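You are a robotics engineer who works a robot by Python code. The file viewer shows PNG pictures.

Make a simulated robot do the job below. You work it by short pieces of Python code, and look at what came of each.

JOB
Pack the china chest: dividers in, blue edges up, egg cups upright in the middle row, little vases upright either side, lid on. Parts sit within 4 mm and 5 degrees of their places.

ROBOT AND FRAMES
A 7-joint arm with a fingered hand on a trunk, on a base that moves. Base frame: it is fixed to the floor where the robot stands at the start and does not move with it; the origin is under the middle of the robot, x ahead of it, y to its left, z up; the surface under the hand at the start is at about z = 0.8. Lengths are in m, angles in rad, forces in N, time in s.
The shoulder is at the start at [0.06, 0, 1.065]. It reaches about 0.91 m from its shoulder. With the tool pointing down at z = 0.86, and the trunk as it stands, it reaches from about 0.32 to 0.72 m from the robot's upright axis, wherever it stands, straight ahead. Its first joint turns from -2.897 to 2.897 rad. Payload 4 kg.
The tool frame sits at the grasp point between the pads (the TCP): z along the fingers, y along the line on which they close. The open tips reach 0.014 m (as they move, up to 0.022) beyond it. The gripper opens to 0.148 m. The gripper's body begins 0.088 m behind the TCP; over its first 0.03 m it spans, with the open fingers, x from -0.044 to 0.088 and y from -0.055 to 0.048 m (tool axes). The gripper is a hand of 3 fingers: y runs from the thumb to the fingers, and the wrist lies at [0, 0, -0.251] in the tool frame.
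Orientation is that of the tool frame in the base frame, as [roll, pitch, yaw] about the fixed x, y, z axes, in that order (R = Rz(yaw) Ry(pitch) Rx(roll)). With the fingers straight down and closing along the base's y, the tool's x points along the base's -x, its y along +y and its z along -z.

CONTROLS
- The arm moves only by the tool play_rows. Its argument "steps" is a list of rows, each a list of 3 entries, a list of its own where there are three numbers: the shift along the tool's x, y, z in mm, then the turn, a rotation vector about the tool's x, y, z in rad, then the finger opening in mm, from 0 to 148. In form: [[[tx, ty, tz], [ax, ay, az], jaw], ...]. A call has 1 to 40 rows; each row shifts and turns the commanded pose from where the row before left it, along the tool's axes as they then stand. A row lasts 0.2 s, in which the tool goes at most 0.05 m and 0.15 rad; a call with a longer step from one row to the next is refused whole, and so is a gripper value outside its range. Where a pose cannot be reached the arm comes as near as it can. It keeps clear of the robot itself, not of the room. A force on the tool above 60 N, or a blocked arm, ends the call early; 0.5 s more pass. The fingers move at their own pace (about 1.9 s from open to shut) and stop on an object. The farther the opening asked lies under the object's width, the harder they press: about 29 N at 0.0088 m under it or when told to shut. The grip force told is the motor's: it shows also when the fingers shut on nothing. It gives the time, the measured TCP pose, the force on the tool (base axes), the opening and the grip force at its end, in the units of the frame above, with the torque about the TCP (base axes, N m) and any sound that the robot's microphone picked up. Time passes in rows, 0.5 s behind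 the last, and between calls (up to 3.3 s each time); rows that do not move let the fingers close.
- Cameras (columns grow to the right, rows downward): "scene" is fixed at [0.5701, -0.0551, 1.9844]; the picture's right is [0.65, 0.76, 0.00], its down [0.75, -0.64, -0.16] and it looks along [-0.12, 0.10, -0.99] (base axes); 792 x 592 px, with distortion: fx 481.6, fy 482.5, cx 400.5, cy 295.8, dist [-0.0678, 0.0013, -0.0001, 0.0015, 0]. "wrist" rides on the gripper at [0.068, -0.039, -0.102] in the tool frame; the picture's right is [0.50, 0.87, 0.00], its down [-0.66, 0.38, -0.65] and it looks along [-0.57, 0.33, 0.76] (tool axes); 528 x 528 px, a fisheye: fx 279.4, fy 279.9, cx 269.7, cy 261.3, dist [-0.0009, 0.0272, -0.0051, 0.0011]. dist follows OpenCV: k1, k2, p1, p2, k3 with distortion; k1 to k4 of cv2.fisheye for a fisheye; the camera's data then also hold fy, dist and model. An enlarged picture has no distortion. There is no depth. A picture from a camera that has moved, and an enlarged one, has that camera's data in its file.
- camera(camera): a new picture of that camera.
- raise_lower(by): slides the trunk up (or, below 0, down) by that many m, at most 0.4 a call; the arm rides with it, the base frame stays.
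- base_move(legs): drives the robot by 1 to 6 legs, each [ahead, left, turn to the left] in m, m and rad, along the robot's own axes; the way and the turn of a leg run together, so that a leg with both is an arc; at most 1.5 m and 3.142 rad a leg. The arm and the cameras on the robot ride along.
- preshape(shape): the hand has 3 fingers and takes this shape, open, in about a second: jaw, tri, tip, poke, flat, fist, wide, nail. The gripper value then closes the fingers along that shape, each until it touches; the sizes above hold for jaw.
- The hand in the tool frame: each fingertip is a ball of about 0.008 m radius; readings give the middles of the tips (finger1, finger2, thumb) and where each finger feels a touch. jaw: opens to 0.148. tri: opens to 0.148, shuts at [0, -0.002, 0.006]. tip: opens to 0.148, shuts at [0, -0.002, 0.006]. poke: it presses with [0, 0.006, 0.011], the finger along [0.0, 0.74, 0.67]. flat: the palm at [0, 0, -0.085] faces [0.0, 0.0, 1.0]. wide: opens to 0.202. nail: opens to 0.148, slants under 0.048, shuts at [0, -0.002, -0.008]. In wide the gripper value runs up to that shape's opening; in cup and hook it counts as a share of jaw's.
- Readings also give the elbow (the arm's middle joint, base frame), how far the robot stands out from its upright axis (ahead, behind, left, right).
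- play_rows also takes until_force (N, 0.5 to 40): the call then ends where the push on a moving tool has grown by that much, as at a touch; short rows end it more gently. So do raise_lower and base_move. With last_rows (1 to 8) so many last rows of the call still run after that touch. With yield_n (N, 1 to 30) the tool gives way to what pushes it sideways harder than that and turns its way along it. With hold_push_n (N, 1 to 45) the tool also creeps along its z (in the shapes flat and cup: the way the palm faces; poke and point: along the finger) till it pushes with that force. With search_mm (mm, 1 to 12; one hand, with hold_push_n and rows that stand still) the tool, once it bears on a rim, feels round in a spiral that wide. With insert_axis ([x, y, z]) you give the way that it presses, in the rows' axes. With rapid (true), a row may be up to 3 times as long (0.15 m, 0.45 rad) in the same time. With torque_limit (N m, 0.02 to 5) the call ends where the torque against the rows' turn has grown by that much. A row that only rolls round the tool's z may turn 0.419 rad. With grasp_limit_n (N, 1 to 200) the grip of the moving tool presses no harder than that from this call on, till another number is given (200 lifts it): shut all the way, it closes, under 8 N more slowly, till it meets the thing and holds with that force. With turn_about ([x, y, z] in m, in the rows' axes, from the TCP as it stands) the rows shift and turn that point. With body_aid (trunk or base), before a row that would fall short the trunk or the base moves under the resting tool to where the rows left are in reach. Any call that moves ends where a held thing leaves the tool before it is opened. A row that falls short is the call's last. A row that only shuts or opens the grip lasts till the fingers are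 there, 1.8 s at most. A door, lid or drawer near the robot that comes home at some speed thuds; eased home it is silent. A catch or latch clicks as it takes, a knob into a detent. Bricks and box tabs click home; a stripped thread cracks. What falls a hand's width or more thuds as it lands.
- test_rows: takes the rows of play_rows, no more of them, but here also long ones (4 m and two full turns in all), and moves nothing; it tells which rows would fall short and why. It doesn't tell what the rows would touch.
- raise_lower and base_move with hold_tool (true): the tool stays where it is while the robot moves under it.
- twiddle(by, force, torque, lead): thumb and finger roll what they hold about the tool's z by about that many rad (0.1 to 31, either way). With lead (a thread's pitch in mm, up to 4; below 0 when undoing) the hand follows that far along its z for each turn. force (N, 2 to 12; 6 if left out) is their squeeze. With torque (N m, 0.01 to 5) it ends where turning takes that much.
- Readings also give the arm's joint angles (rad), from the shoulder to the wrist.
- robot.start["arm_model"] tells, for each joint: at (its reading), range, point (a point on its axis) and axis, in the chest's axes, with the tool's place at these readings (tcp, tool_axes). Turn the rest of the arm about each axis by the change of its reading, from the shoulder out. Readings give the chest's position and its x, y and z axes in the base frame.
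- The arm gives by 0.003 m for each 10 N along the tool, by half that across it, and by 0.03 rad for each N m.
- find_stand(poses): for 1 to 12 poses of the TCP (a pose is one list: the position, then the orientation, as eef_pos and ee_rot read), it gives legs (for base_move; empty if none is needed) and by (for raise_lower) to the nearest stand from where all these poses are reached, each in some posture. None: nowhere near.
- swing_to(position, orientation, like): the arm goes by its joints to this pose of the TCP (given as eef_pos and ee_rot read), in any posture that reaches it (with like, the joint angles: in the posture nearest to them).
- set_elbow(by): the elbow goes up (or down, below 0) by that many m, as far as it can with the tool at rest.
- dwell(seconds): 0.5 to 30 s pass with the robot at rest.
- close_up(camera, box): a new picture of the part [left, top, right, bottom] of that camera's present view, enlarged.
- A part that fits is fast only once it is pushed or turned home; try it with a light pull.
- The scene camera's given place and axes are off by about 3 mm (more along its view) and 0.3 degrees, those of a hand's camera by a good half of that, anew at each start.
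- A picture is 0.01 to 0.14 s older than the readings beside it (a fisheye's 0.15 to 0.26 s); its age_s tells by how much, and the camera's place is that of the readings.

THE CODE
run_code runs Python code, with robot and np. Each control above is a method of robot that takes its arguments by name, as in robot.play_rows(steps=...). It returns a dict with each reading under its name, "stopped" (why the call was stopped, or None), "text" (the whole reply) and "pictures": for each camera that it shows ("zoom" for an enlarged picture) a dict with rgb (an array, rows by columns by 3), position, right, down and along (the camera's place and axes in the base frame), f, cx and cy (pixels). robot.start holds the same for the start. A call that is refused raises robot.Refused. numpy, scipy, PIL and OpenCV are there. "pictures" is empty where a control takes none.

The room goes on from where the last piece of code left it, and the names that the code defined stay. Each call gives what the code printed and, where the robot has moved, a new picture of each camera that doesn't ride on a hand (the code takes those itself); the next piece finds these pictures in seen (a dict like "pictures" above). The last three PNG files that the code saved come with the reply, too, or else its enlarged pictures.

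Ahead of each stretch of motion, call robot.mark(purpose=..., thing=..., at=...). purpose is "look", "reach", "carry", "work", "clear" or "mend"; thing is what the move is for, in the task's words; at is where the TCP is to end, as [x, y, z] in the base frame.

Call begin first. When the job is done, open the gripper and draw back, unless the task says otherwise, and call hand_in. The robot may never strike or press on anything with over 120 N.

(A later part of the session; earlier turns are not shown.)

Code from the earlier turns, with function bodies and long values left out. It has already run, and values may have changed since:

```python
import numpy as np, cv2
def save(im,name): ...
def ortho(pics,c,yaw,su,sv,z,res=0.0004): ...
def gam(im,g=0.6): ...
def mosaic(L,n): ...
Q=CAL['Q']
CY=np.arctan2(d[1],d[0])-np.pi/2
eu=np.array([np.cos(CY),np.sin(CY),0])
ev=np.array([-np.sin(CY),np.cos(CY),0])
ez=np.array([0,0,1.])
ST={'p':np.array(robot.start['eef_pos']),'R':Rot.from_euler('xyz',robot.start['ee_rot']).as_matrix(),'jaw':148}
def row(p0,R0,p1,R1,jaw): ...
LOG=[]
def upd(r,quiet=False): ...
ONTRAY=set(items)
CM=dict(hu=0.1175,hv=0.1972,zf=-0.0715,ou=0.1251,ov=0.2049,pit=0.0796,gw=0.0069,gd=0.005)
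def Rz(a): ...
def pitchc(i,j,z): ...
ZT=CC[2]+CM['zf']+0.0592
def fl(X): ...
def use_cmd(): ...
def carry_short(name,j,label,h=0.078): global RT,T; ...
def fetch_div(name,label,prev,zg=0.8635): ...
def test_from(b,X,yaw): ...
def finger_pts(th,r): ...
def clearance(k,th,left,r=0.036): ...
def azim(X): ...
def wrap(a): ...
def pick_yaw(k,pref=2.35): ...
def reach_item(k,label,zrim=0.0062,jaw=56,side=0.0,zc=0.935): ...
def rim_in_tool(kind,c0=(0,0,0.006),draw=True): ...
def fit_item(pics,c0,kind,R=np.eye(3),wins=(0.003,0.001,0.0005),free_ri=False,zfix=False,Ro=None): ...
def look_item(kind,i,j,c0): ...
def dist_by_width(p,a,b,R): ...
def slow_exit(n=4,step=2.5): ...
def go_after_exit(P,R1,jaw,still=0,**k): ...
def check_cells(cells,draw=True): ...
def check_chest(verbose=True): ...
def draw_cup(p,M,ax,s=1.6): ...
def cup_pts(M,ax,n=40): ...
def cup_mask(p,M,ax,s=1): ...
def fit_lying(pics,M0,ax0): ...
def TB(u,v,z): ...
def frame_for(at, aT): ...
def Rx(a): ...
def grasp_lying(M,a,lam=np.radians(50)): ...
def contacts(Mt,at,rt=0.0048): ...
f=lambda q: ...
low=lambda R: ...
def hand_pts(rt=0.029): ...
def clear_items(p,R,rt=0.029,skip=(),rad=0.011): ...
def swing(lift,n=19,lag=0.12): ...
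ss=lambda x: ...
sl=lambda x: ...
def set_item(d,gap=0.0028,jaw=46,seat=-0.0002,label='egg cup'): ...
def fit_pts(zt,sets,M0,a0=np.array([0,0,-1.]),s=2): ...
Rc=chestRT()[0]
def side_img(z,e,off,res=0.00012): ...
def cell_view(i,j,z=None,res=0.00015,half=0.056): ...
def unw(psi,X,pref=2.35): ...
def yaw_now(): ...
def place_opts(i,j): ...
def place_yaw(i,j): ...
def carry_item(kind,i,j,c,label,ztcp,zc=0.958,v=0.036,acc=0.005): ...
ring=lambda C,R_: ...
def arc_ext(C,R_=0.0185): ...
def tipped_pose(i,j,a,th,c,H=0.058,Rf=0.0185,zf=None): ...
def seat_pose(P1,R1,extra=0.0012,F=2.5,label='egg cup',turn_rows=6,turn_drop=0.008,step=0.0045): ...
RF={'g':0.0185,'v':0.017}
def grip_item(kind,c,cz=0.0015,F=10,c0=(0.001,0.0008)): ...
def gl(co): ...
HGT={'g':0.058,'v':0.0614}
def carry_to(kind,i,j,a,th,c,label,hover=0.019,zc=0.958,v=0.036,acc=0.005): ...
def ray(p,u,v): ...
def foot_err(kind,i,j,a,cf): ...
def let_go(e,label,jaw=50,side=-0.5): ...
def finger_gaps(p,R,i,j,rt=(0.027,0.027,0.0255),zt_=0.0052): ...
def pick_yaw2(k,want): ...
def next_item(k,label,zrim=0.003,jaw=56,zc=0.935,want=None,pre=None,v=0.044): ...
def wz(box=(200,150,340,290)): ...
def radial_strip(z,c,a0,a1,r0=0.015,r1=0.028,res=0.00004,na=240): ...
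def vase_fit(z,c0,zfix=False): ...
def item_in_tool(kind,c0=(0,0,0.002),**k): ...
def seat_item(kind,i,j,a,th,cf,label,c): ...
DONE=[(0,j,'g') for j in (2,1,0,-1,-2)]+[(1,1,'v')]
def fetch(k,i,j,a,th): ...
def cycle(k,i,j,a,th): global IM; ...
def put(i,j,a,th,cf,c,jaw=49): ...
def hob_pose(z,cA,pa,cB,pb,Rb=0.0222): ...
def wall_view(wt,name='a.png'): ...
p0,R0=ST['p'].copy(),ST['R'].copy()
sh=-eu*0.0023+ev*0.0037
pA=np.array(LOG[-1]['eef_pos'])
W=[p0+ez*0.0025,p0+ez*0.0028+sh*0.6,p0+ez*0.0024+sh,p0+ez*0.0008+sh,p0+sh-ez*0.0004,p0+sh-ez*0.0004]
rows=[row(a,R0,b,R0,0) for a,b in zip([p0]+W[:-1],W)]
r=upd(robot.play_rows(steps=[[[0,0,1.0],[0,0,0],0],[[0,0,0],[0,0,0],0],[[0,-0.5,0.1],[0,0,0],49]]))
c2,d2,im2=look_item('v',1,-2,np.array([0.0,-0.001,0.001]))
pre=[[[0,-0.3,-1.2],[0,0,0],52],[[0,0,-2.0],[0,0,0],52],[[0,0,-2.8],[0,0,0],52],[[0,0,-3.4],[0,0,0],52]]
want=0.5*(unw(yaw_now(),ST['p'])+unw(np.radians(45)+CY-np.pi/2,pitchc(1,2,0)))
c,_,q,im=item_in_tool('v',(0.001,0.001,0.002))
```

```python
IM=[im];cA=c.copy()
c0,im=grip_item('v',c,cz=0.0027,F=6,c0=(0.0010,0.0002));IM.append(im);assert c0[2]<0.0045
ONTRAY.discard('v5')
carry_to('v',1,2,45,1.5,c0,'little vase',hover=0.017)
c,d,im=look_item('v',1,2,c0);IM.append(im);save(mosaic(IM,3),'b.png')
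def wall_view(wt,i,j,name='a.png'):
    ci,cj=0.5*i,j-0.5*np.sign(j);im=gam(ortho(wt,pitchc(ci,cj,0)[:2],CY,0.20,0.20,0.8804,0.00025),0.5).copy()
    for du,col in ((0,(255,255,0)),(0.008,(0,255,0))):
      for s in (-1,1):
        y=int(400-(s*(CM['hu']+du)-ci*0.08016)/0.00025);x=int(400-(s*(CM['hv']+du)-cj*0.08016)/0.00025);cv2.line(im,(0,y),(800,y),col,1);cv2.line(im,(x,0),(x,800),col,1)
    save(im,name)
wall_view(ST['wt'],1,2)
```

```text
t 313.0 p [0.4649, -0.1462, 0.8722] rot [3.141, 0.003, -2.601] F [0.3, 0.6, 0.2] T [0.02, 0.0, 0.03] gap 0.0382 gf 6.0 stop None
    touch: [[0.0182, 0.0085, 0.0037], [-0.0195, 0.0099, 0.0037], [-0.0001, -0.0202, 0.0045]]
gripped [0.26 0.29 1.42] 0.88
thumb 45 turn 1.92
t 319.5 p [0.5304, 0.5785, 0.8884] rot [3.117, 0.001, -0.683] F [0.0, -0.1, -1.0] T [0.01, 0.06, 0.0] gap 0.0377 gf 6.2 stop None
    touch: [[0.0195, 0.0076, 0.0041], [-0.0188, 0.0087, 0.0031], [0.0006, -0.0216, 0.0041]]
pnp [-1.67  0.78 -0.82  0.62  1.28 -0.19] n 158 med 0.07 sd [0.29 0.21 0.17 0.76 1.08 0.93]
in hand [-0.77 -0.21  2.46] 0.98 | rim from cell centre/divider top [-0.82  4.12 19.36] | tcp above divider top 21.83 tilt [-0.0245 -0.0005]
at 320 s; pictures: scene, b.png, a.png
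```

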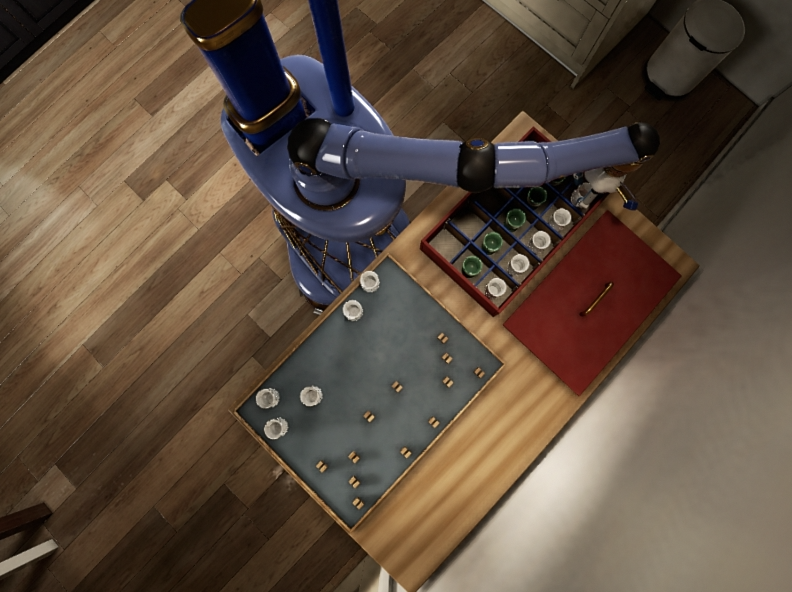

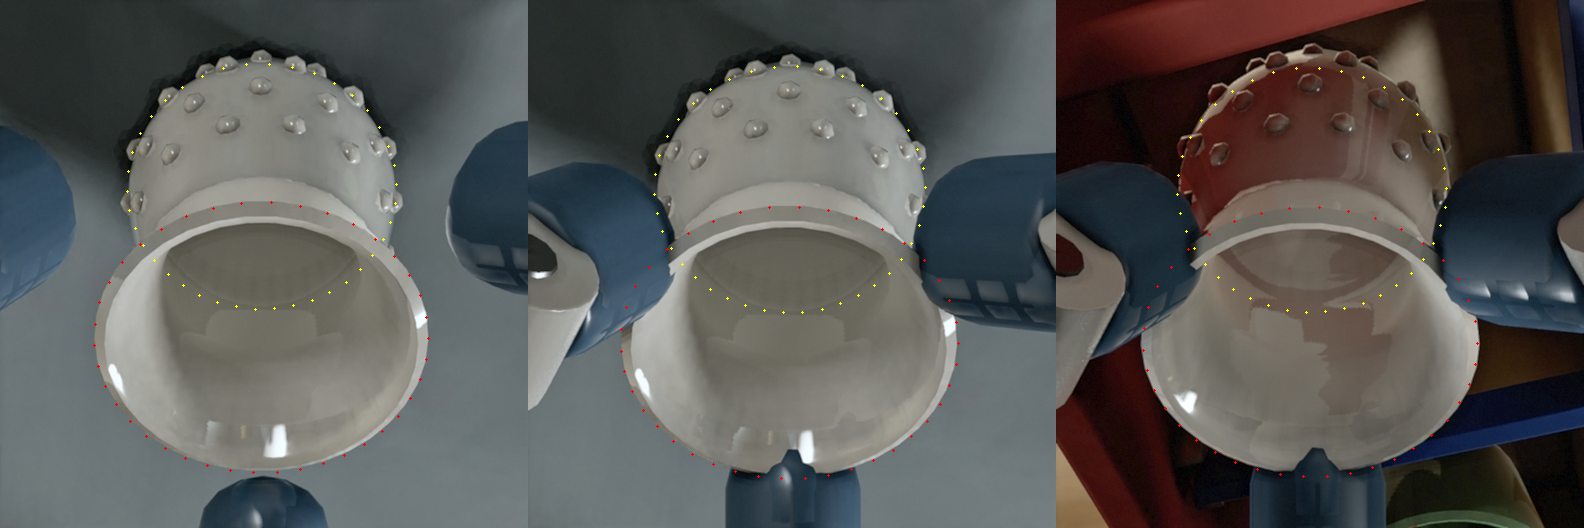

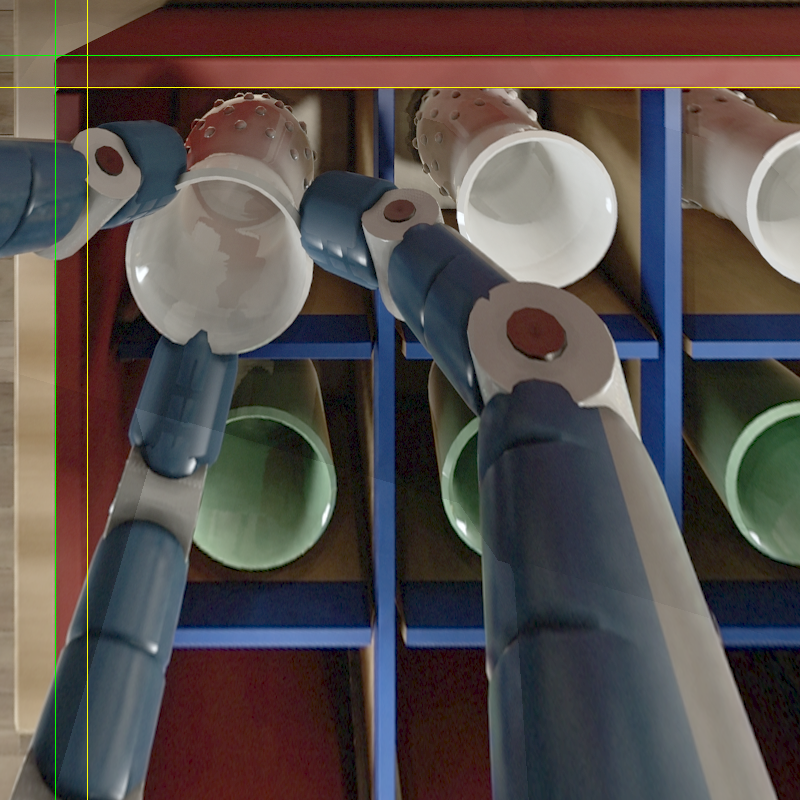

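```python
cr,ax=hob_pose(ST['z'],cA,[(260,86),(228,124),(294,124),(194,102),(328,102),(170,154),(351,153)],c,np.array([(254,83),(220,123),(287,122),(187,100),(321,99),(163,153),(346,150)]))
cf=cr+ax*0.0622-[0,0,0.0622];print(cr*1e3,ax,cf*1e3)
assert np.linalg.norm(cf-c)<0.004
P1,R1=tipped_pose(1,2,45,np.radians(1.5),cf,0.0622,0.017,ZT-0.0598);print(finger_gaps(P1+R1[:,0]*0.0012,R1,1,2,(0.026,0.026,0.0265)))
r,c,e,im=seat_item('v',1,2,45,1.5,cf,'little vase',c);print(r['fingertips']);save(im,'b.png');wall_view(ST['wt'],1,2)
```

```text
res [-0.7  0.   0.5 -0.2  0.2  0.3 -0.1 -0.3  1.3 -0.4 -0.8  0.6 -0.9  1.2  1.6 -0.1  1.1 -1.1] depths [34. 22. 22. 34. 34. 20. 20.]
[ 0.11961908 -0.53923812  1.82323425] [ 0.01358687 -0.00670106  0.99988524] [ 0.96472232 -0.95604386  1.81609617]
[9.2, 9.4, 12.1]
t 321.6 p [0.5307, 0.5752, 0.8709] rot [3.117, 0.001, -0.683] F [0.0, 0.0, 1.1] T [0.0, 0.01, 0.0] gap 0.0366 gf 5.0 stop stopped in row 6: the force on the tool changed by as much as was asked; the commanded pose now lies on the row's line, as far along as the tool got
    touch: [[0.019, 0.0077, 0.004], [-0.0186, 0.009, 0.0039], [0.0002, -0.0196, 0.0035]]
pnp [-1.94  2.95  0.38 -0.71 -2.58 -0.46] n 156 med 0.12 sd [0.3  0.22 0.21 0.69 0.94 1.09]
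in hand [ 0.31 -0.41  0.9 ] 0.96 | rim from cell centre/divider top [0.85 0.83 3.05] | tcp above divider top 3.96 tilt [-0.0237 -0.0023]
foot off [ 0.8 -0.5 -0.7] finger gaps [8.3, 8.0, 12.4]
[[0.0226, 0.0127, 0.0067], [-0.0225, 0.0136, 0.0068], [0.0004, -0.0262, 0.0057]]
at 322 s; pictures: scene, b.png, a.png
```

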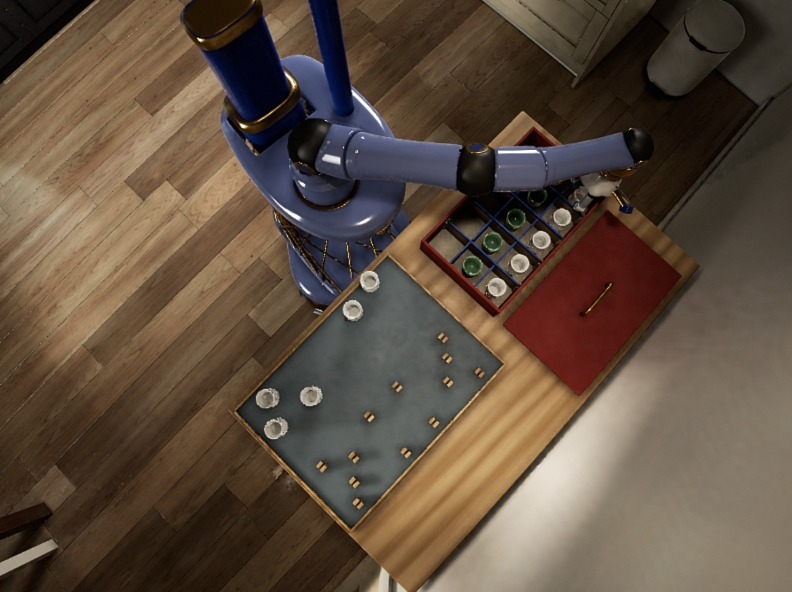

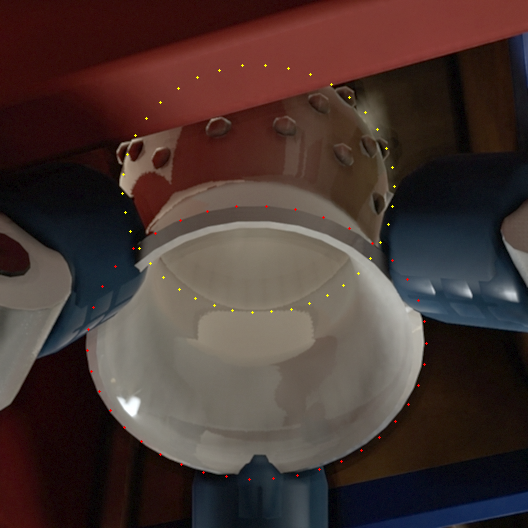

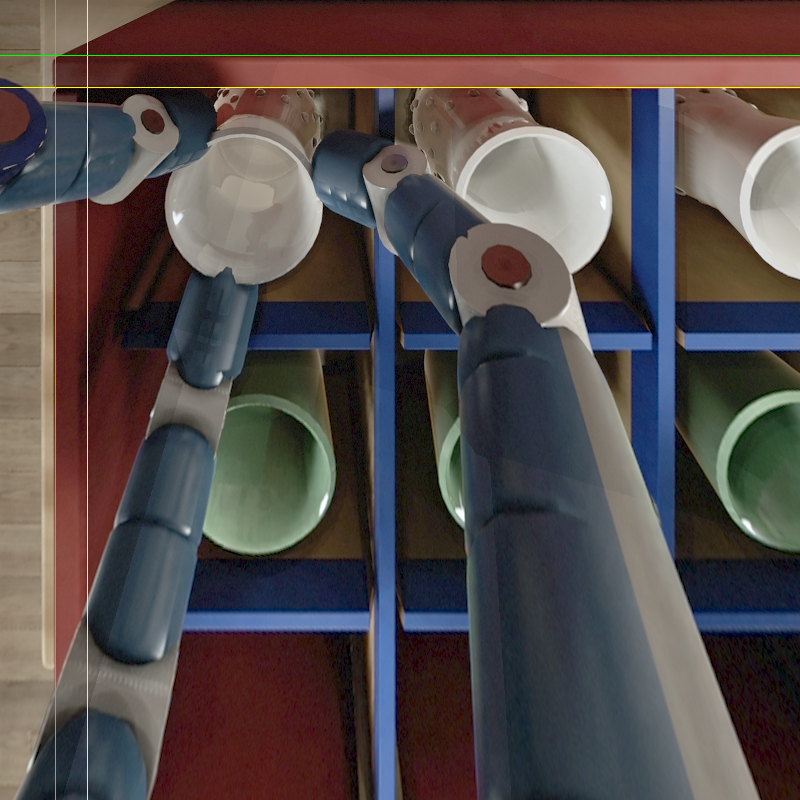

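```python
robot.mark(purpose='clear',thing='little vase',at=fl(ST['p']))
r=upd(robot.play_rows(steps=[[[0,-0.3,0.2],[0,0,0],49]]));ST['jaw']=49;print(r['fingertips'])
c2,d2,im2=look_item('v',1,2,c);save(mosaic([im,im2],2),'b.png');DONE.append((1,2,'v'))
for cell,a in (((-1,2),135),((-1,1),135),((-1,1),225),((-1,1),0),((-1,-2),225)):
  for th in (0,1.5,2):
    P1,R1=tipped_pose(*cell,a,np.radians(th),np.array([0,0,0.0015]),0.0622,0.017,ZT-0.0598);print(cell,a,th,finger_gaps(P1,R1,*cell,(0.026,0.026,0.0262)),finger_gaps(P1,R1,*cell,(0.030,0.030,0.030)))
```

```text
t 323.1 p [0.5308, 0.5758, 0.8714] rot [3.117, 0.001, -0.683] F [1.6, 3.9, 3.4] T [-0.04, 0.03, 0.01] gap 0.0484 gf 0.0 stop None
    touch: [[0.0339, 0.0203, 0.0058], [-0.0349, 0.0211, 0.0063], [0.0044, -0.0468, -0.01]]
[[0.0257, 0.0143, 0.0053], [-0.0275, 0.0148, 0.0058], [0.0004, -0.0325, 0.0054]]
pnp [-0.58  2.96  0.85  0.47 -3.94  0.41] n 142 med 0.11 sd [0.33 0.22 0.27 1.15 1.29 0.93]
in hand [0.75 0.33 1.92] 0.97 | rim from cell centre/divider top [3.35 1.77 4.12] | tcp above divider top 6.03 tilt [-0.0211 -0.0022]
(-1, 2) 135 0 [8.1, 8.1, 13.2] [5.4, 5.4, 10.7]
(-1, 2) 135 1.5 [9.5, 9.5, 11.6] [6.8, 6.8, 9.1]
(-1, 2) 135 2 [10.0, 10.0, 11.1] [7.3, 7.3, 8.6]
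(-1, 1) 135 0 [8.1, 8.1, 13.2] [5.4, 5.4, 10.7]
(-1, 1) 135 1.5 [9.5, 9.5, 11.6] [6.8, 6.8, 9.1]
(-1, 1) 135 2 [10.0, 10.0, 11.1] [7.3, 7.3, 8.6]
(-1, 1) 225 0 [8.1, 8.1, 13.2] [5.4, 5.4, 10.7]
(-1, 1) 225 1.5 [9.5, 9.5, 11.6] [6.8, 6.8, 9.1]
(-1, 1) 225 2 [10.0, 10.0, 11.1] [7.3, 7.3, 8.6]
(-1, 1) 0 0 [10.5, 10.5, 9.8] [8.0, 8.0, 6.5]
(-1, 1) 0 1.5 [11.1, 11.1, 8.2] [8.6, 8.6, 4.8]
(-1, 1) 0 2 [11.3, 11.3, 7.6] [8.8, 8.8, 4.3]
(-1, -2) 225 0 [8.1, 8.1, 13.2] [5.4, 5.4, 10.7]
(-1, -2) 225 1.5 [9.5, 9.5, 11.6] [6.8, 6.8, 9.1]
(-1, -2) 225 2 [10.0, 10.0, 11.1] [7.3, 7.3, 8.6]
at 323 s; pictures: scene, b.png
```

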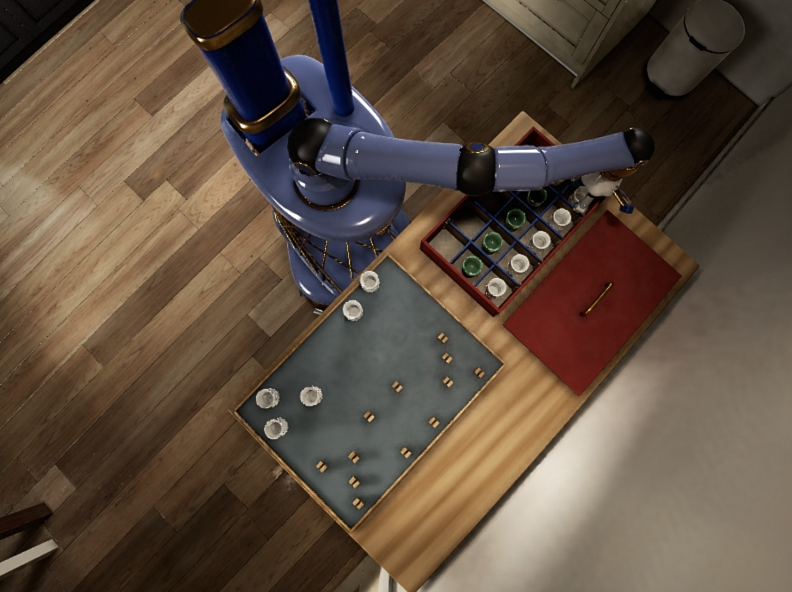

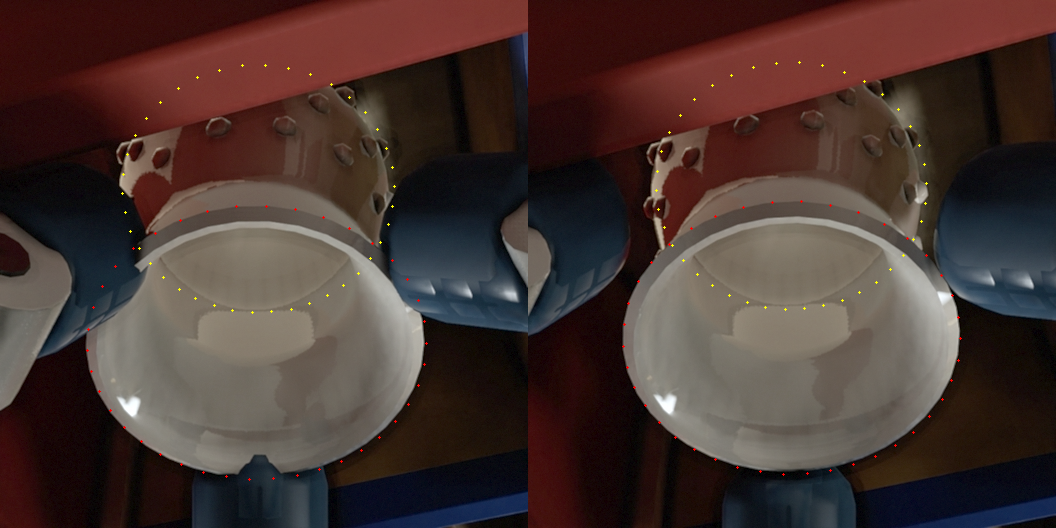

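```python
def fetch(k,i,j,a,th,pre=None):
    X=pitchc(i,j,0);want=0.5*(unw(yaw_now(),ST['p'])+unw(np.radians(a)+CY-np.pi/2,X))
    if pre is None: pre=[[[0,0,-dz],[0,0,0],float(ST['jaw'])+3.2] for dz in (1.3,2.1,2.8,3.4)]
    next_item(k,'little vase',zrim=0.0032,want=want,pre=pre)
    c,_,q,im=item_in_tool('v',(0.001,0.001,0.002));print('open',(c*1e3).round(2),q);IM.append(im);assert q>0.7
    check_cells(DONE[-1:],draw=False);check_chest(False)
    c1=c.copy()
    if 0.0019<c1[2]<0.0038: c1[2]=0.0028
    c,im=grip_item('v',c1,cz=0.0028,F=6,c0=(0.0010,0.0));assert c[2]<0.0045
    ONTRAY.discard(k);c0=c.copy()
    carry_to('v',i,j,a,th,c,'little vase',hover=0.017)
    c,d,im=look_item('v',i,j,c);IM.append(im);return c0,c
cycle('v7',-1,1,0,0)
```

```text
v7 thumb 290 clearance 36.9 turn -2.01
t 329.6 p [0.4745, -0.2411, 0.8709] rot [-3.14, -0.004, -2.689] F [0.1, 0.0, -0.4] T [0.0, -0.01, -0.02] gap 0.0543 gf 0.0 stop None
open [0.58 0.73 1.77] 0.9
(1, 2) v off mm [ 0.74 -0.24] (np.float64(1.0), np.float64(0.89))
chest shift u,v mm, yaw mrad [ 0.02 -0.15 -0.23] 120
t 331.1 p [0.4737, -0.2391, 0.8729] rot [-3.14, -0.004, -2.689] F [-0.6, -0.4, 0.1] T [0.01, 0.0, 0.0] gap 0.0359 gf 5.7 stop None
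    touch: [[0.0177, 0.0101, 0.0033], [-0.0198, 0.0102, 0.0041], [0.0005, -0.019, 0.0048]]
gripped [-0.02  0.77  2.62] 0.9
thumb 0 turn 1.22
t 337.6 p [0.3779, 0.4804, 0.8894] rot [3.14, 0.003, -1.468] F [-0.1, 0.1, -0.3] T [-0.02, -0.03, 0.02] gap 0.0354 gf 5.5 stop None
    touch: [[0.018, 0.0079, 0.0041], [-0.0207, 0.0095, 0.0042], [0.0004, -0.0202, 0.0052]]
pnp [-0.25  1.05  0.64 -1.69  2.16 -1.31] n 208 med 0.12 sd [0.24 0.15 0.11 0.93 1.31 0.7 ]
in hand [ 0.66 -0.4   0.37] 0.92 | rim from cell centre/divider top [ 0.92  0.52 21.82] | tcp above divider top 22.19 tilt [-0.003   0.0007]
t 339.6 p [0.3783, 0.4784, 0.8695] rot [3.14, 0.003, -1.468] F [-0.6, -0.2, 1.2] T [-0.02, 0.0, 0.01] gap 0.0371 gf 6.2 stop stopped in row 6: the force on the tool changed by as much as was asked; the commanded pose now lies on the row's line, as far along as the tool got
    touch: [[0.0182, 0.0085, 0.0045], [-0.0199, 0.0098, 0.0045], [-0.0001, -0.0196, 0.0038]]
pnp [ 0.3   0.49  0.64 -1.58 -0.03 -1.82] n 180 med 0.13 sd [0.22 0.14 0.11 0.98 1.21 0.85]
in hand [0.37 0.46 0.73] 0.96 | rim from cell centre/divider top [-0.85  0.19  2.74] | tcp above divider top 3.47 tilt [-0.0021  0.0009]
foot off [-0.7  0.2 -0.5] finger gaps [10.0, 9.2, 10.6]
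t 341.1 p [0.3782, 0.4781, 0.8696] rot [3.14, 0.003, -1.468] F [-3.0, 0.8, 0.8] T [-0.01, -0.02, 0.03] gap 0.0487 gf 0.0 stop None
    touch: [[0.0386, 0.0182, 0.005], -, [0.001, -0.0384, 0.0034]]
pnp [ 0.54  2.06  1.04 -7.64  1.08 -1.17] n 184 med 0.32 sd [0.23 0.19 0.19 1.38 1.35 1.11]
in hand [0.19 0.04 0.18] 0.97 | rim from cell centre/divider top [-0.28  0.98  3.47] | tcp above divider top 3.65 tilt [-0.0041 -0.0051]
at 341 s; pictures: scene, b.png
```

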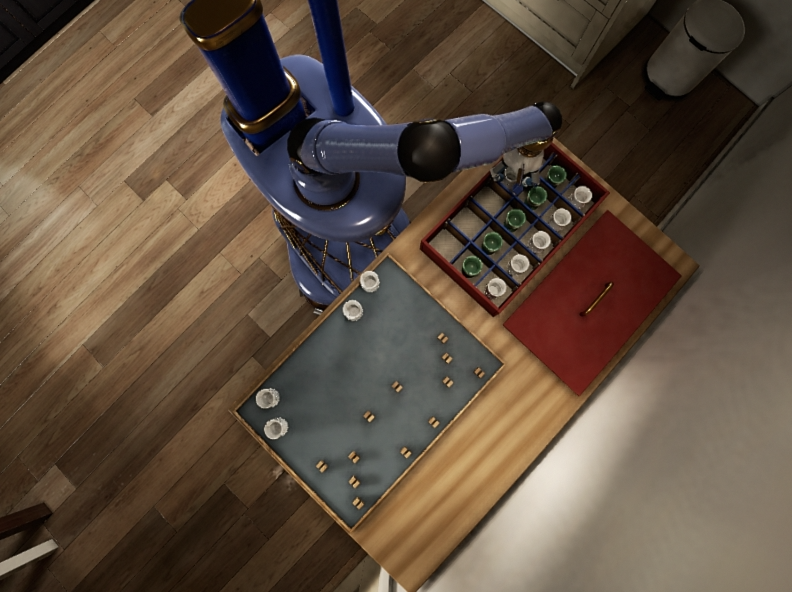

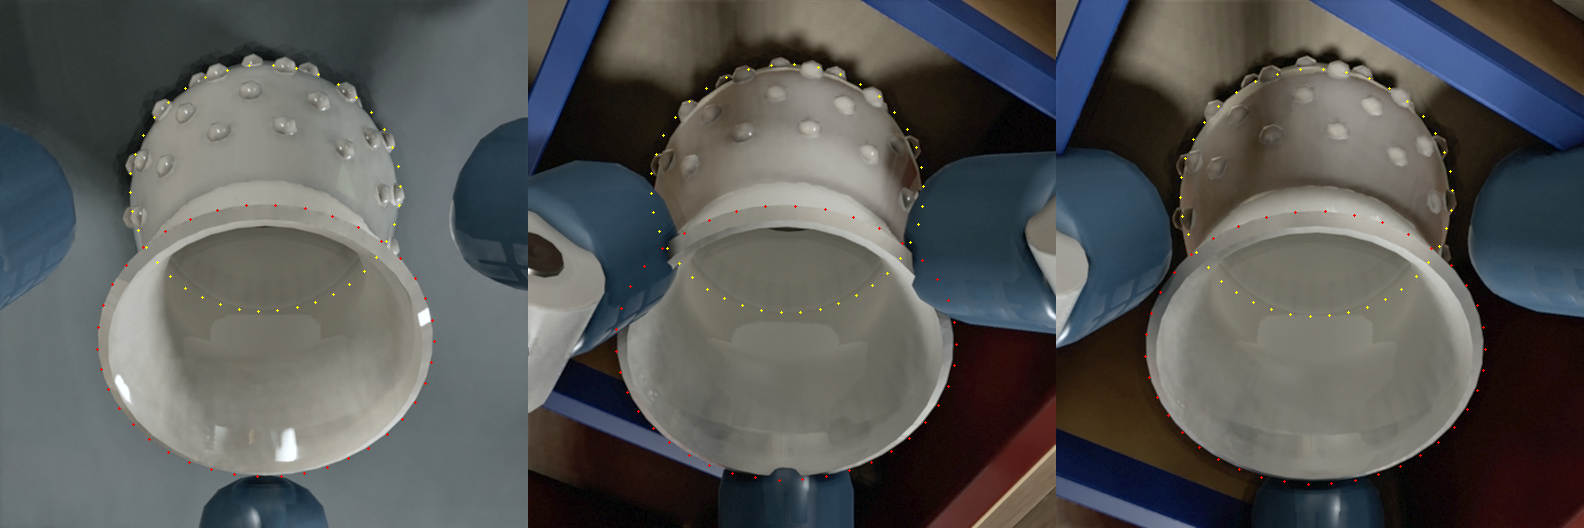

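```python
cycle('v10',-1,0,0,0)
```

```text
v10 thumb 235 clearance 11.2 turn -2.18
t 347.9 p [0.4776, -0.3511, 0.8733] rot [-3.14, -0.001, 2.641] F [-0.4, 0.1, -0.4] T [0.0, 0.01, 0.03] gap 0.0552 gf 0.0 stop None
open [0.98 1.56 3.14] 0.94
(-1, 1) v off mm [-0.34  0.33] (np.float64(1.0), np.float64(0.78))
chest shift u,v mm, yaw mrad [ 0.02 -0.15 -0.23] 121
t 349.5 p [0.4798, -0.3491, 0.872] rot [-3.14, -0.001, 2.641] F [0.0, 0.2, 0.1] T [-0.03, 0.0, 0.03] gap 0.0357 gf 6.0 stop None
    touch: [[0.0174, 0.0109, 0.004], [-0.0177, 0.0121, 0.004], [0.0016, -0.0179, 0.0046]]
gripped [-0.02  3.27  3.31] 0.86
thumb 0 turn 2.18
t 356.2 p [0.3894, 0.3997, 0.8894] rot [-3.137, -0.003, -1.464] F [-0.3, -0.2, -0.7] T [0.0, 0.0, 0.01] gap 0.0354 gf 6.2 stop None
    touch: [[0.0178, 0.0107, 0.0038], [-0.0183, 0.0123, 0.003], [0.0018, -0.0182, 0.004]]
pnp [ 0.64  0.44 -0.12 -1.76  1.85  0.05] n 256 med 0.12 sd [0.19 0.11 0.1  0.65 0.95 0.54]
in hand [0.3  3.55 2.28] 0.93 | rim from cell centre/divider top [-1.69  0.5  20.41] | tcp above divider top 22.7 tilt [ 0.0006 -0.0022]
t 357.9 p [0.3912, 0.399, 0.8699] rot [-3.137, -0.001, -1.464] F [0.5, -0.4, 0.0] T [0.03, 0.01, 0.01] gap 0.0364 gf 6.0 stop None
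    touch: [[0.0188, 0.011, 0.0044], [-0.018, 0.0105, 0.0037], [0.0026, -0.0182, 0.0034]]
pnp [ 0.03  1.51 -1.23 -1.15  0.87 -0.33] n 234 med 0.12 sd [0.15 0.1  0.09 0.61 0.85 0.58]
in hand [-0.32  3.45  2.11] 0.94 | rim from cell centre/divider top [0.76 1.07 1.61] | tcp above divider top 3.73 tilt [ 0.0018 -0.0023]
foot off [ 0.9  0.4 -1.4] finger gaps [10.3, 9.1, 6.7]
Traceback (most recent call last):
  File "code156", line 1, in <module>
    cycle('v10',-1,0,0,0)
    ~~~~~^^^^^^^^^^^^^^^^
  File "code134", line 23, in cycle
    put(i,j,a,th,(c0+c)/2,c)
    ~~~^^^^^^^^^^^^^^^^^^^^^
  File "code136", line 3, in put
    assert np.hypot(*e[:2])<1.6 and e[2]<1.2 and (r['stopped'] or r['contact_force'][2]>0.8),'not seated'
           ^^^^^^^^^^^^^^^^^^^^^^^^^^^^^^^^^^^^^^^^^^^^^^^^^^^^^^^^^^^^^^^^^^^^^^^^^^^^^^^^^
AssertionError: not seated
at 358 s; pictures: scene, b.png
```

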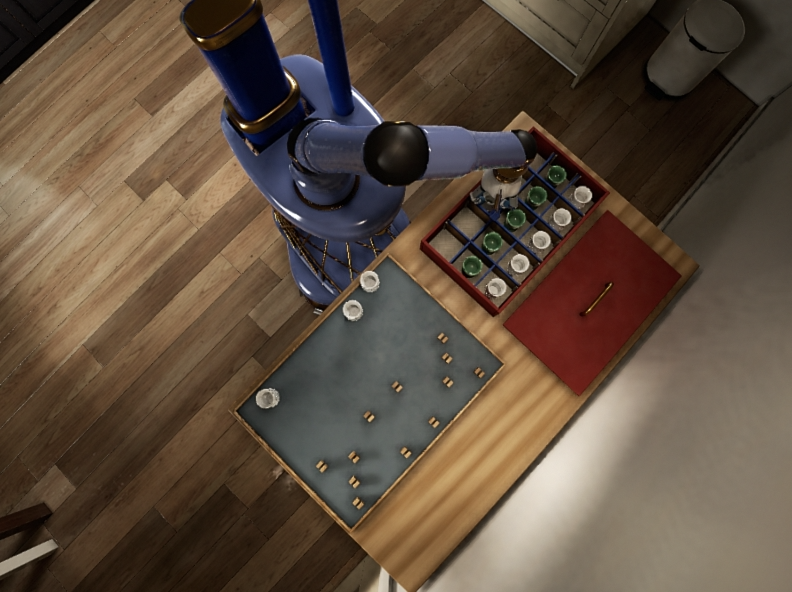

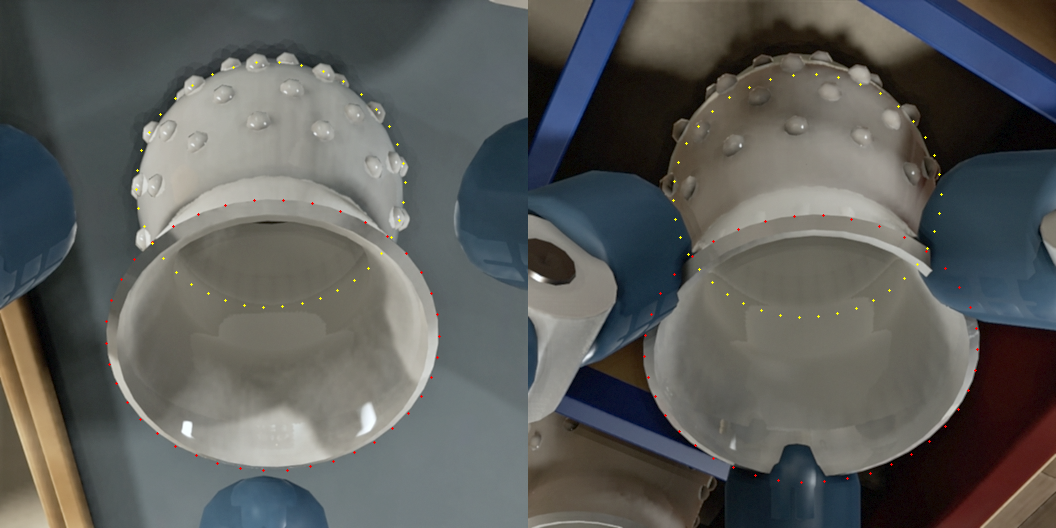

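```python
cA=np.array([0.98,1.56,3.14])*1e-3;cB=np.array([0.3,3.55,2.28])*1e-3
cr,ax=hob_pose(ST['z'],cA,[(259,120),(224,93),(291,88),(197,141),(323,129),(355,112),(373,166)],cB,np.array([(268,125),(232,96),(302,92),(205,144),(333,136),(364,119),(384,171)]))
cf=cr+ax*0.0622-[0,0,0.0622];print(cr*1e3,ax,cf*1e3)
c,d,im=look_item('v',-1,0,cB);e=foot_err('v',-1,0,0,cf);save(im,'b.png');wall_view(ST['wt'],-1,0)
```

```text
res [ 0.8  0.   0.   0.4 -1.8  0.2  0.5  1.6  0.6 -1.   0.6 -1.7  0.1  2.2  1.3 -2.2  1.7 -2.3] depths [22. 34. 33. 21. 22. 33. 18.]
[1.74117651 2.37566369 0.77787431] [ 0.00159483 -0.00732124  0.99997193] [1.84037516 1.92028271 0.7761282 ]
pnp [ 0.05  1.5  -1.25 -1.02  0.88 -0.25] n 238 med 0.12 sd [0.15 0.1  0.09 0.6  0.82 0.57]
in hand [-0.34  3.46  2.13] 0.94 | rim from cell centre/divider top [0.76 1.07 1.58] | tcp above divider top 3.72 tilt [ 0.0018 -0.0022]
foot off [ 2.4 -1.2  0.6] finger gaps [10.3, 9.1, 6.7]
at 358 s; pictures: b.png, a.png
```

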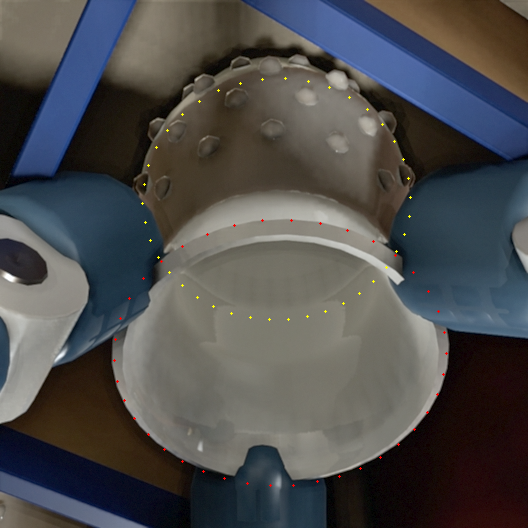

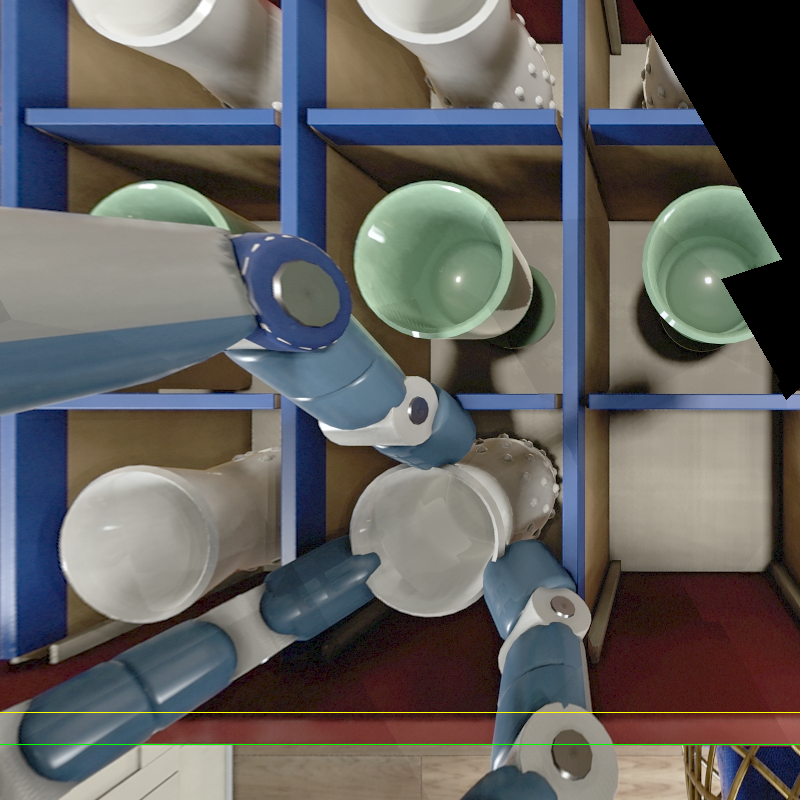

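```python
use_cmd();p0,R0=ST['p'].copy(),ST['R'].copy();sh=-eu*0.0022+ev*0.0013
W=[p0+ez*0.0008+sh*0.5,p0+ez*0.0008+sh,p0+sh-ez*0.0006,p0+sh-ez*0.002]
rows=[row(a,R0,b,R0,0) for a,b in zip([p0]+W[:-1],W)]
robot.mark(purpose='carry',thing='little vase',at=fl(W[-2]))
r=upd(robot.play_rows(steps=rows,until_force=2.5))
c,d,im=look_item('v',-1,0,c);e=foot_err('v',-1,0,0,cf);save(im,'b.png')
assert np.hypot(*e[:2])<1.7 and (r['stopped'] or r['contact_force'][2]>0.8)
robot.mark(purpose='clear',thing='little vase',at=fl(ST['p']))
r=upd(robot.play_rows(steps=[[[0,0.5,0.3],[0,0,0],49]]));ST['jaw']=49;print(r['fingertips'])
c2,d2,im2=look_item('v',-1,0,c);save(mosaic([im,im2],2),'b.png');DONE.append((-1,0,'v'))
```

```text
t 359.4 p [0.3899, 0.4008, 0.8696] rot [-3.137, -0.003, -1.464] F [-0.3, -1.0, -0.6] T [-0.01, -0.03, 0.0] gap 0.0365 gf 5.6 stop stopped in row 4: the force on the tool changed by as much as was asked; the commanded pose now lies on the row's line, as far along as the tool got
    touch: [[0.0181, 0.0115, 0.0042], [-0.0178, 0.0116, 0.0027], [0.0023, -0.0175, 0.0037]]
pnp [-1.57  0.97  1.18 -0.51  1.1   0.71] n 237 med 0.12 sd [0.17 0.1  0.1  0.6  0.85 0.61]
in hand [0.77 3.02 0.93] 0.94 | rim from cell centre/divider top [-0.61  0.97  2.23] | tcp above divider top 3.16 tilt [ 0.0019 -0.002 ]
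foot off [ 0.6 -0.2  0. ] finger gaps [10.7, 8.0, 8.0]
t 360.9 p [0.3876, 0.4005, 0.869] rot [-3.138, -0.001, -1.464] F [-3.5, -0.1, 1.2] T [0.06, 0.0, 0.02] gap 0.0481 gf 0.1 stop None
    touch: [[0.0391, 0.0195, 0.004], [-0.0385, 0.0187, 0.0037], [-0.0003, -0.0395, 0.0033]]
[[0.0285, 0.016, 0.0058], [-0.0259, 0.0166, 0.0056], [-0.0002, -0.0294, 0.0048]]
pnp [-1.53  1.43 -0.09 -2.74  3.01 -0.8 ] n 215 med 0.26 sd [0.26 0.17 0.14 0.85 1.25 0.92]
in hand [ 1.86 -0.33 -0.08] 0.97 | rim from cell centre/divider top [0.84 0.83 3.27] | tcp above divider top 3.19 tilt [ 0.0005 -0.0027]
at 361 s; pictures: scene, b.png
```

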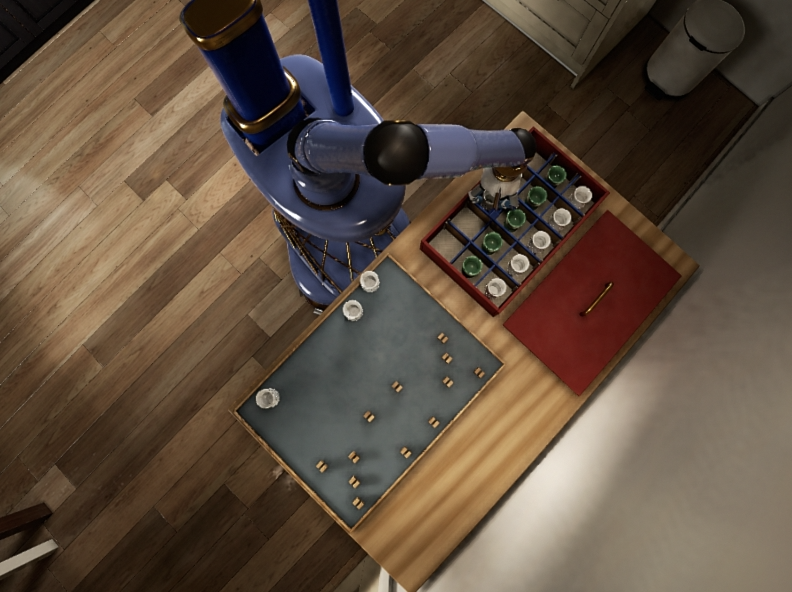

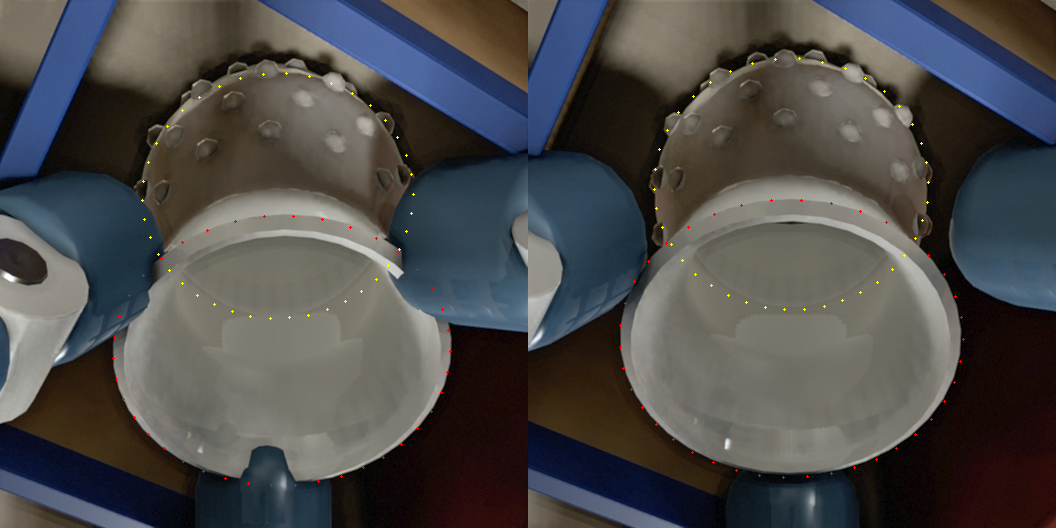

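```python
IM=[]
c0,c=fetch('v9',-1,-1,0,0);save(mosaic(IM,len(IM)),'b.png')
```

```text
v9 thumb 280 clearance 50.0 turn -1.4
t 367.1 p [0.4129, -0.3228, 0.8729] rot [3.14, 0.003, -2.862] F [0.4, 0.8, 0.9] T [-0.02, 0.0, 0.03] gap 0.0552 gf 0.0 stop None
open [0.33 0.79 2.82] 0.9
(-1, 0) v off mm [0.8  0.25] (np.float64(1.0), np.float64(0.69))
chest shift u,v mm, yaw mrad [ 0.03 -0.14 -0.25] 120
t 368.5 p [0.413, -0.3228, 0.8725] rot [3.14, 0.003, -2.862] F [-0.8, 0.7, -0.9] T [-0.02, 0.01, -0.01] gap 0.0371 gf 6.2 stop None
    touch: [[0.02, 0.0105, 0.0044], [-0.0181, 0.0134, 0.0036], [0.0017, -0.019, 0.0037]]
gripped [1.01 2.22 1.87] 0.87
thumb 0 turn 1.4
t 374.6 p [0.3986, 0.3213, 0.8892] rot [3.14, 0.001, -1.464] F [-0.1, 0.5, -0.6] T [-0.01, -0.03, 0.0] gap 0.0352 gf 5.9 stop None
    touch: [[0.0187, 0.0108, 0.0032], [-0.0178, 0.0132, 0.0045], [0.0016, -0.0179, 0.0051]]
pnp [-0.42  1.76 -0.26 -1.02  0.81 -0.3 ] n 279 med 0.12 sd [0.17 0.09 0.14 0.61 0.78 0.49]
in hand [1.05 2.49 1.92] 0.95 | rim from cell centre/divider top [-0.48  0.76 19.61] | tcp above divider top 21.51 tilt [-0.0048 -0.    ]
at 375 s; pictures: scene, b.png
```

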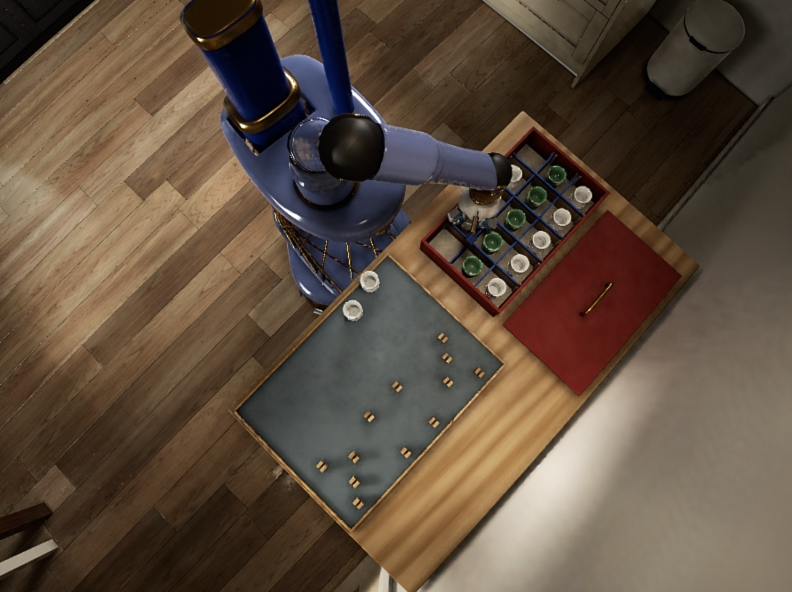

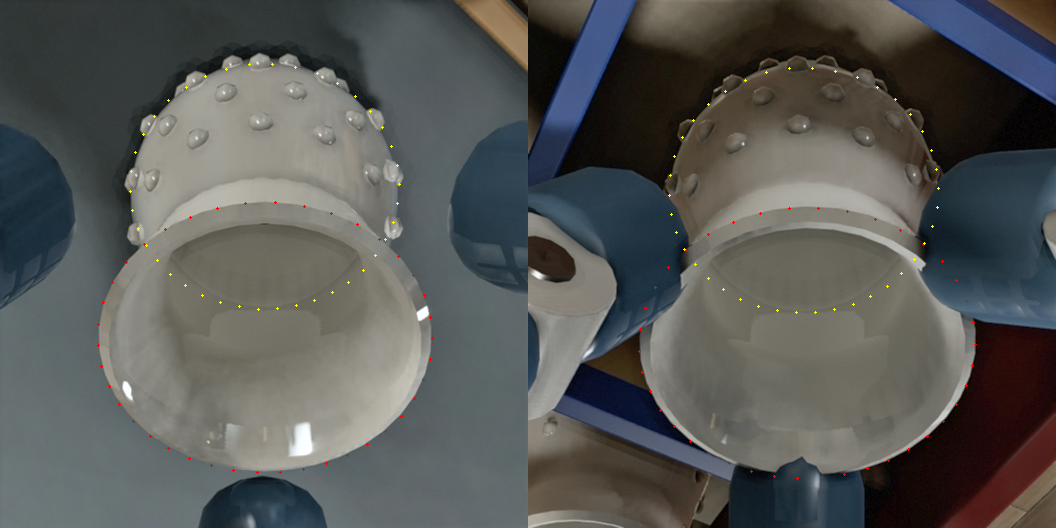

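```python
def put(i,j,a,th,cf,c,jaw=49,side=0.0):
    r=seat_pose(*tipped_pose(i,j,a,np.radians(th),cf,HGT['v'],RF['v'],ZT-0.0598),extra=0.003,label='little vase')
    c,d,im=look_item('v',i,j,c);e=foot_err('v',i,j,a,cf);IM.append(im)
    assert np.hypot(*e[:2])<1.7 and e[2]<1.2 and (r['stopped'] or r['contact_force'][2]>0.8),'not seated'
    robot.mark(purpose='clear',thing='little vase',at=fl(ST['p']))
    r=upd(robot.play_rows(steps=[[[0,side,0.3],[0,0,0],jaw]]));ST['jaw']=jaw
    c2,d2,im2=look_item('v',i,j,c);IM.append(im2);DONE.append((i,j,'v'))
IM=[]
try: put(-1,-1,0,0,np.array([0.0009,0.0016,0.0019]),c,side=0.4)
finally: save(mosaic(IM,len(IM)),'b.png')
```

```text
t 376.5 p [0.3964, 0.3191, 0.8699] rot [3.14, 0.003, -1.464] F [-0.1, 0.8, 0.0] T [0.0, 0.03, 0.02] gap 0.0353 gf 5.8 stop stopped in row 6: the force on the tool changed by as much as was asked; the commanded pose now lies on the row's line, as far along as the tool got
    touch: [[0.0188, 0.0107, 0.0037], [-0.0182, 0.0134, 0.0041], [0.001, -0.0182, 0.0054]]
pnp [-0.32  0.65 -0.21  0.74  2.23 -0.03] n 253 med 0.12 sd [0.17 0.09 0.14 0.64 0.82 0.54]
in hand [1.02 2.51 1.76] 0.95 | rim from cell centre/divider top [-0.96 -0.19  2.3 ] | tcp above divider top 4.05 tilt [-0.0037  0.0004]
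foot off [-0.3 -0.1 -0.3] finger gaps [10.6, 9.4, 9.1]
t 378.0 p [0.3964, 0.3196, 0.8719] rot [3.14, 0.001, -1.464] F [-3.0, 0.7, 1.4] T [-0.05, 0.0, 0.0] gap 0.049 gf 0.0 stop None
    touch: [[0.0379, 0.0193, 0.0048], -, [-0.0003, -0.0392, 0.0045]]
pnp [-0.66  0.33 -0.05  0.01  0.97 -2.88] n 232 med 0.12 sd [0.2  0.09 0.13 0.58 0.84 0.62]
in hand [1.33 0.89 0.64] 0.97 | rim from cell centre/divider top [-0.84 -0.81  3.25] | tcp above divider top 3.89 tilt [-0.0037  0.    ]
at 378 s; pictures: scene, b.png
```

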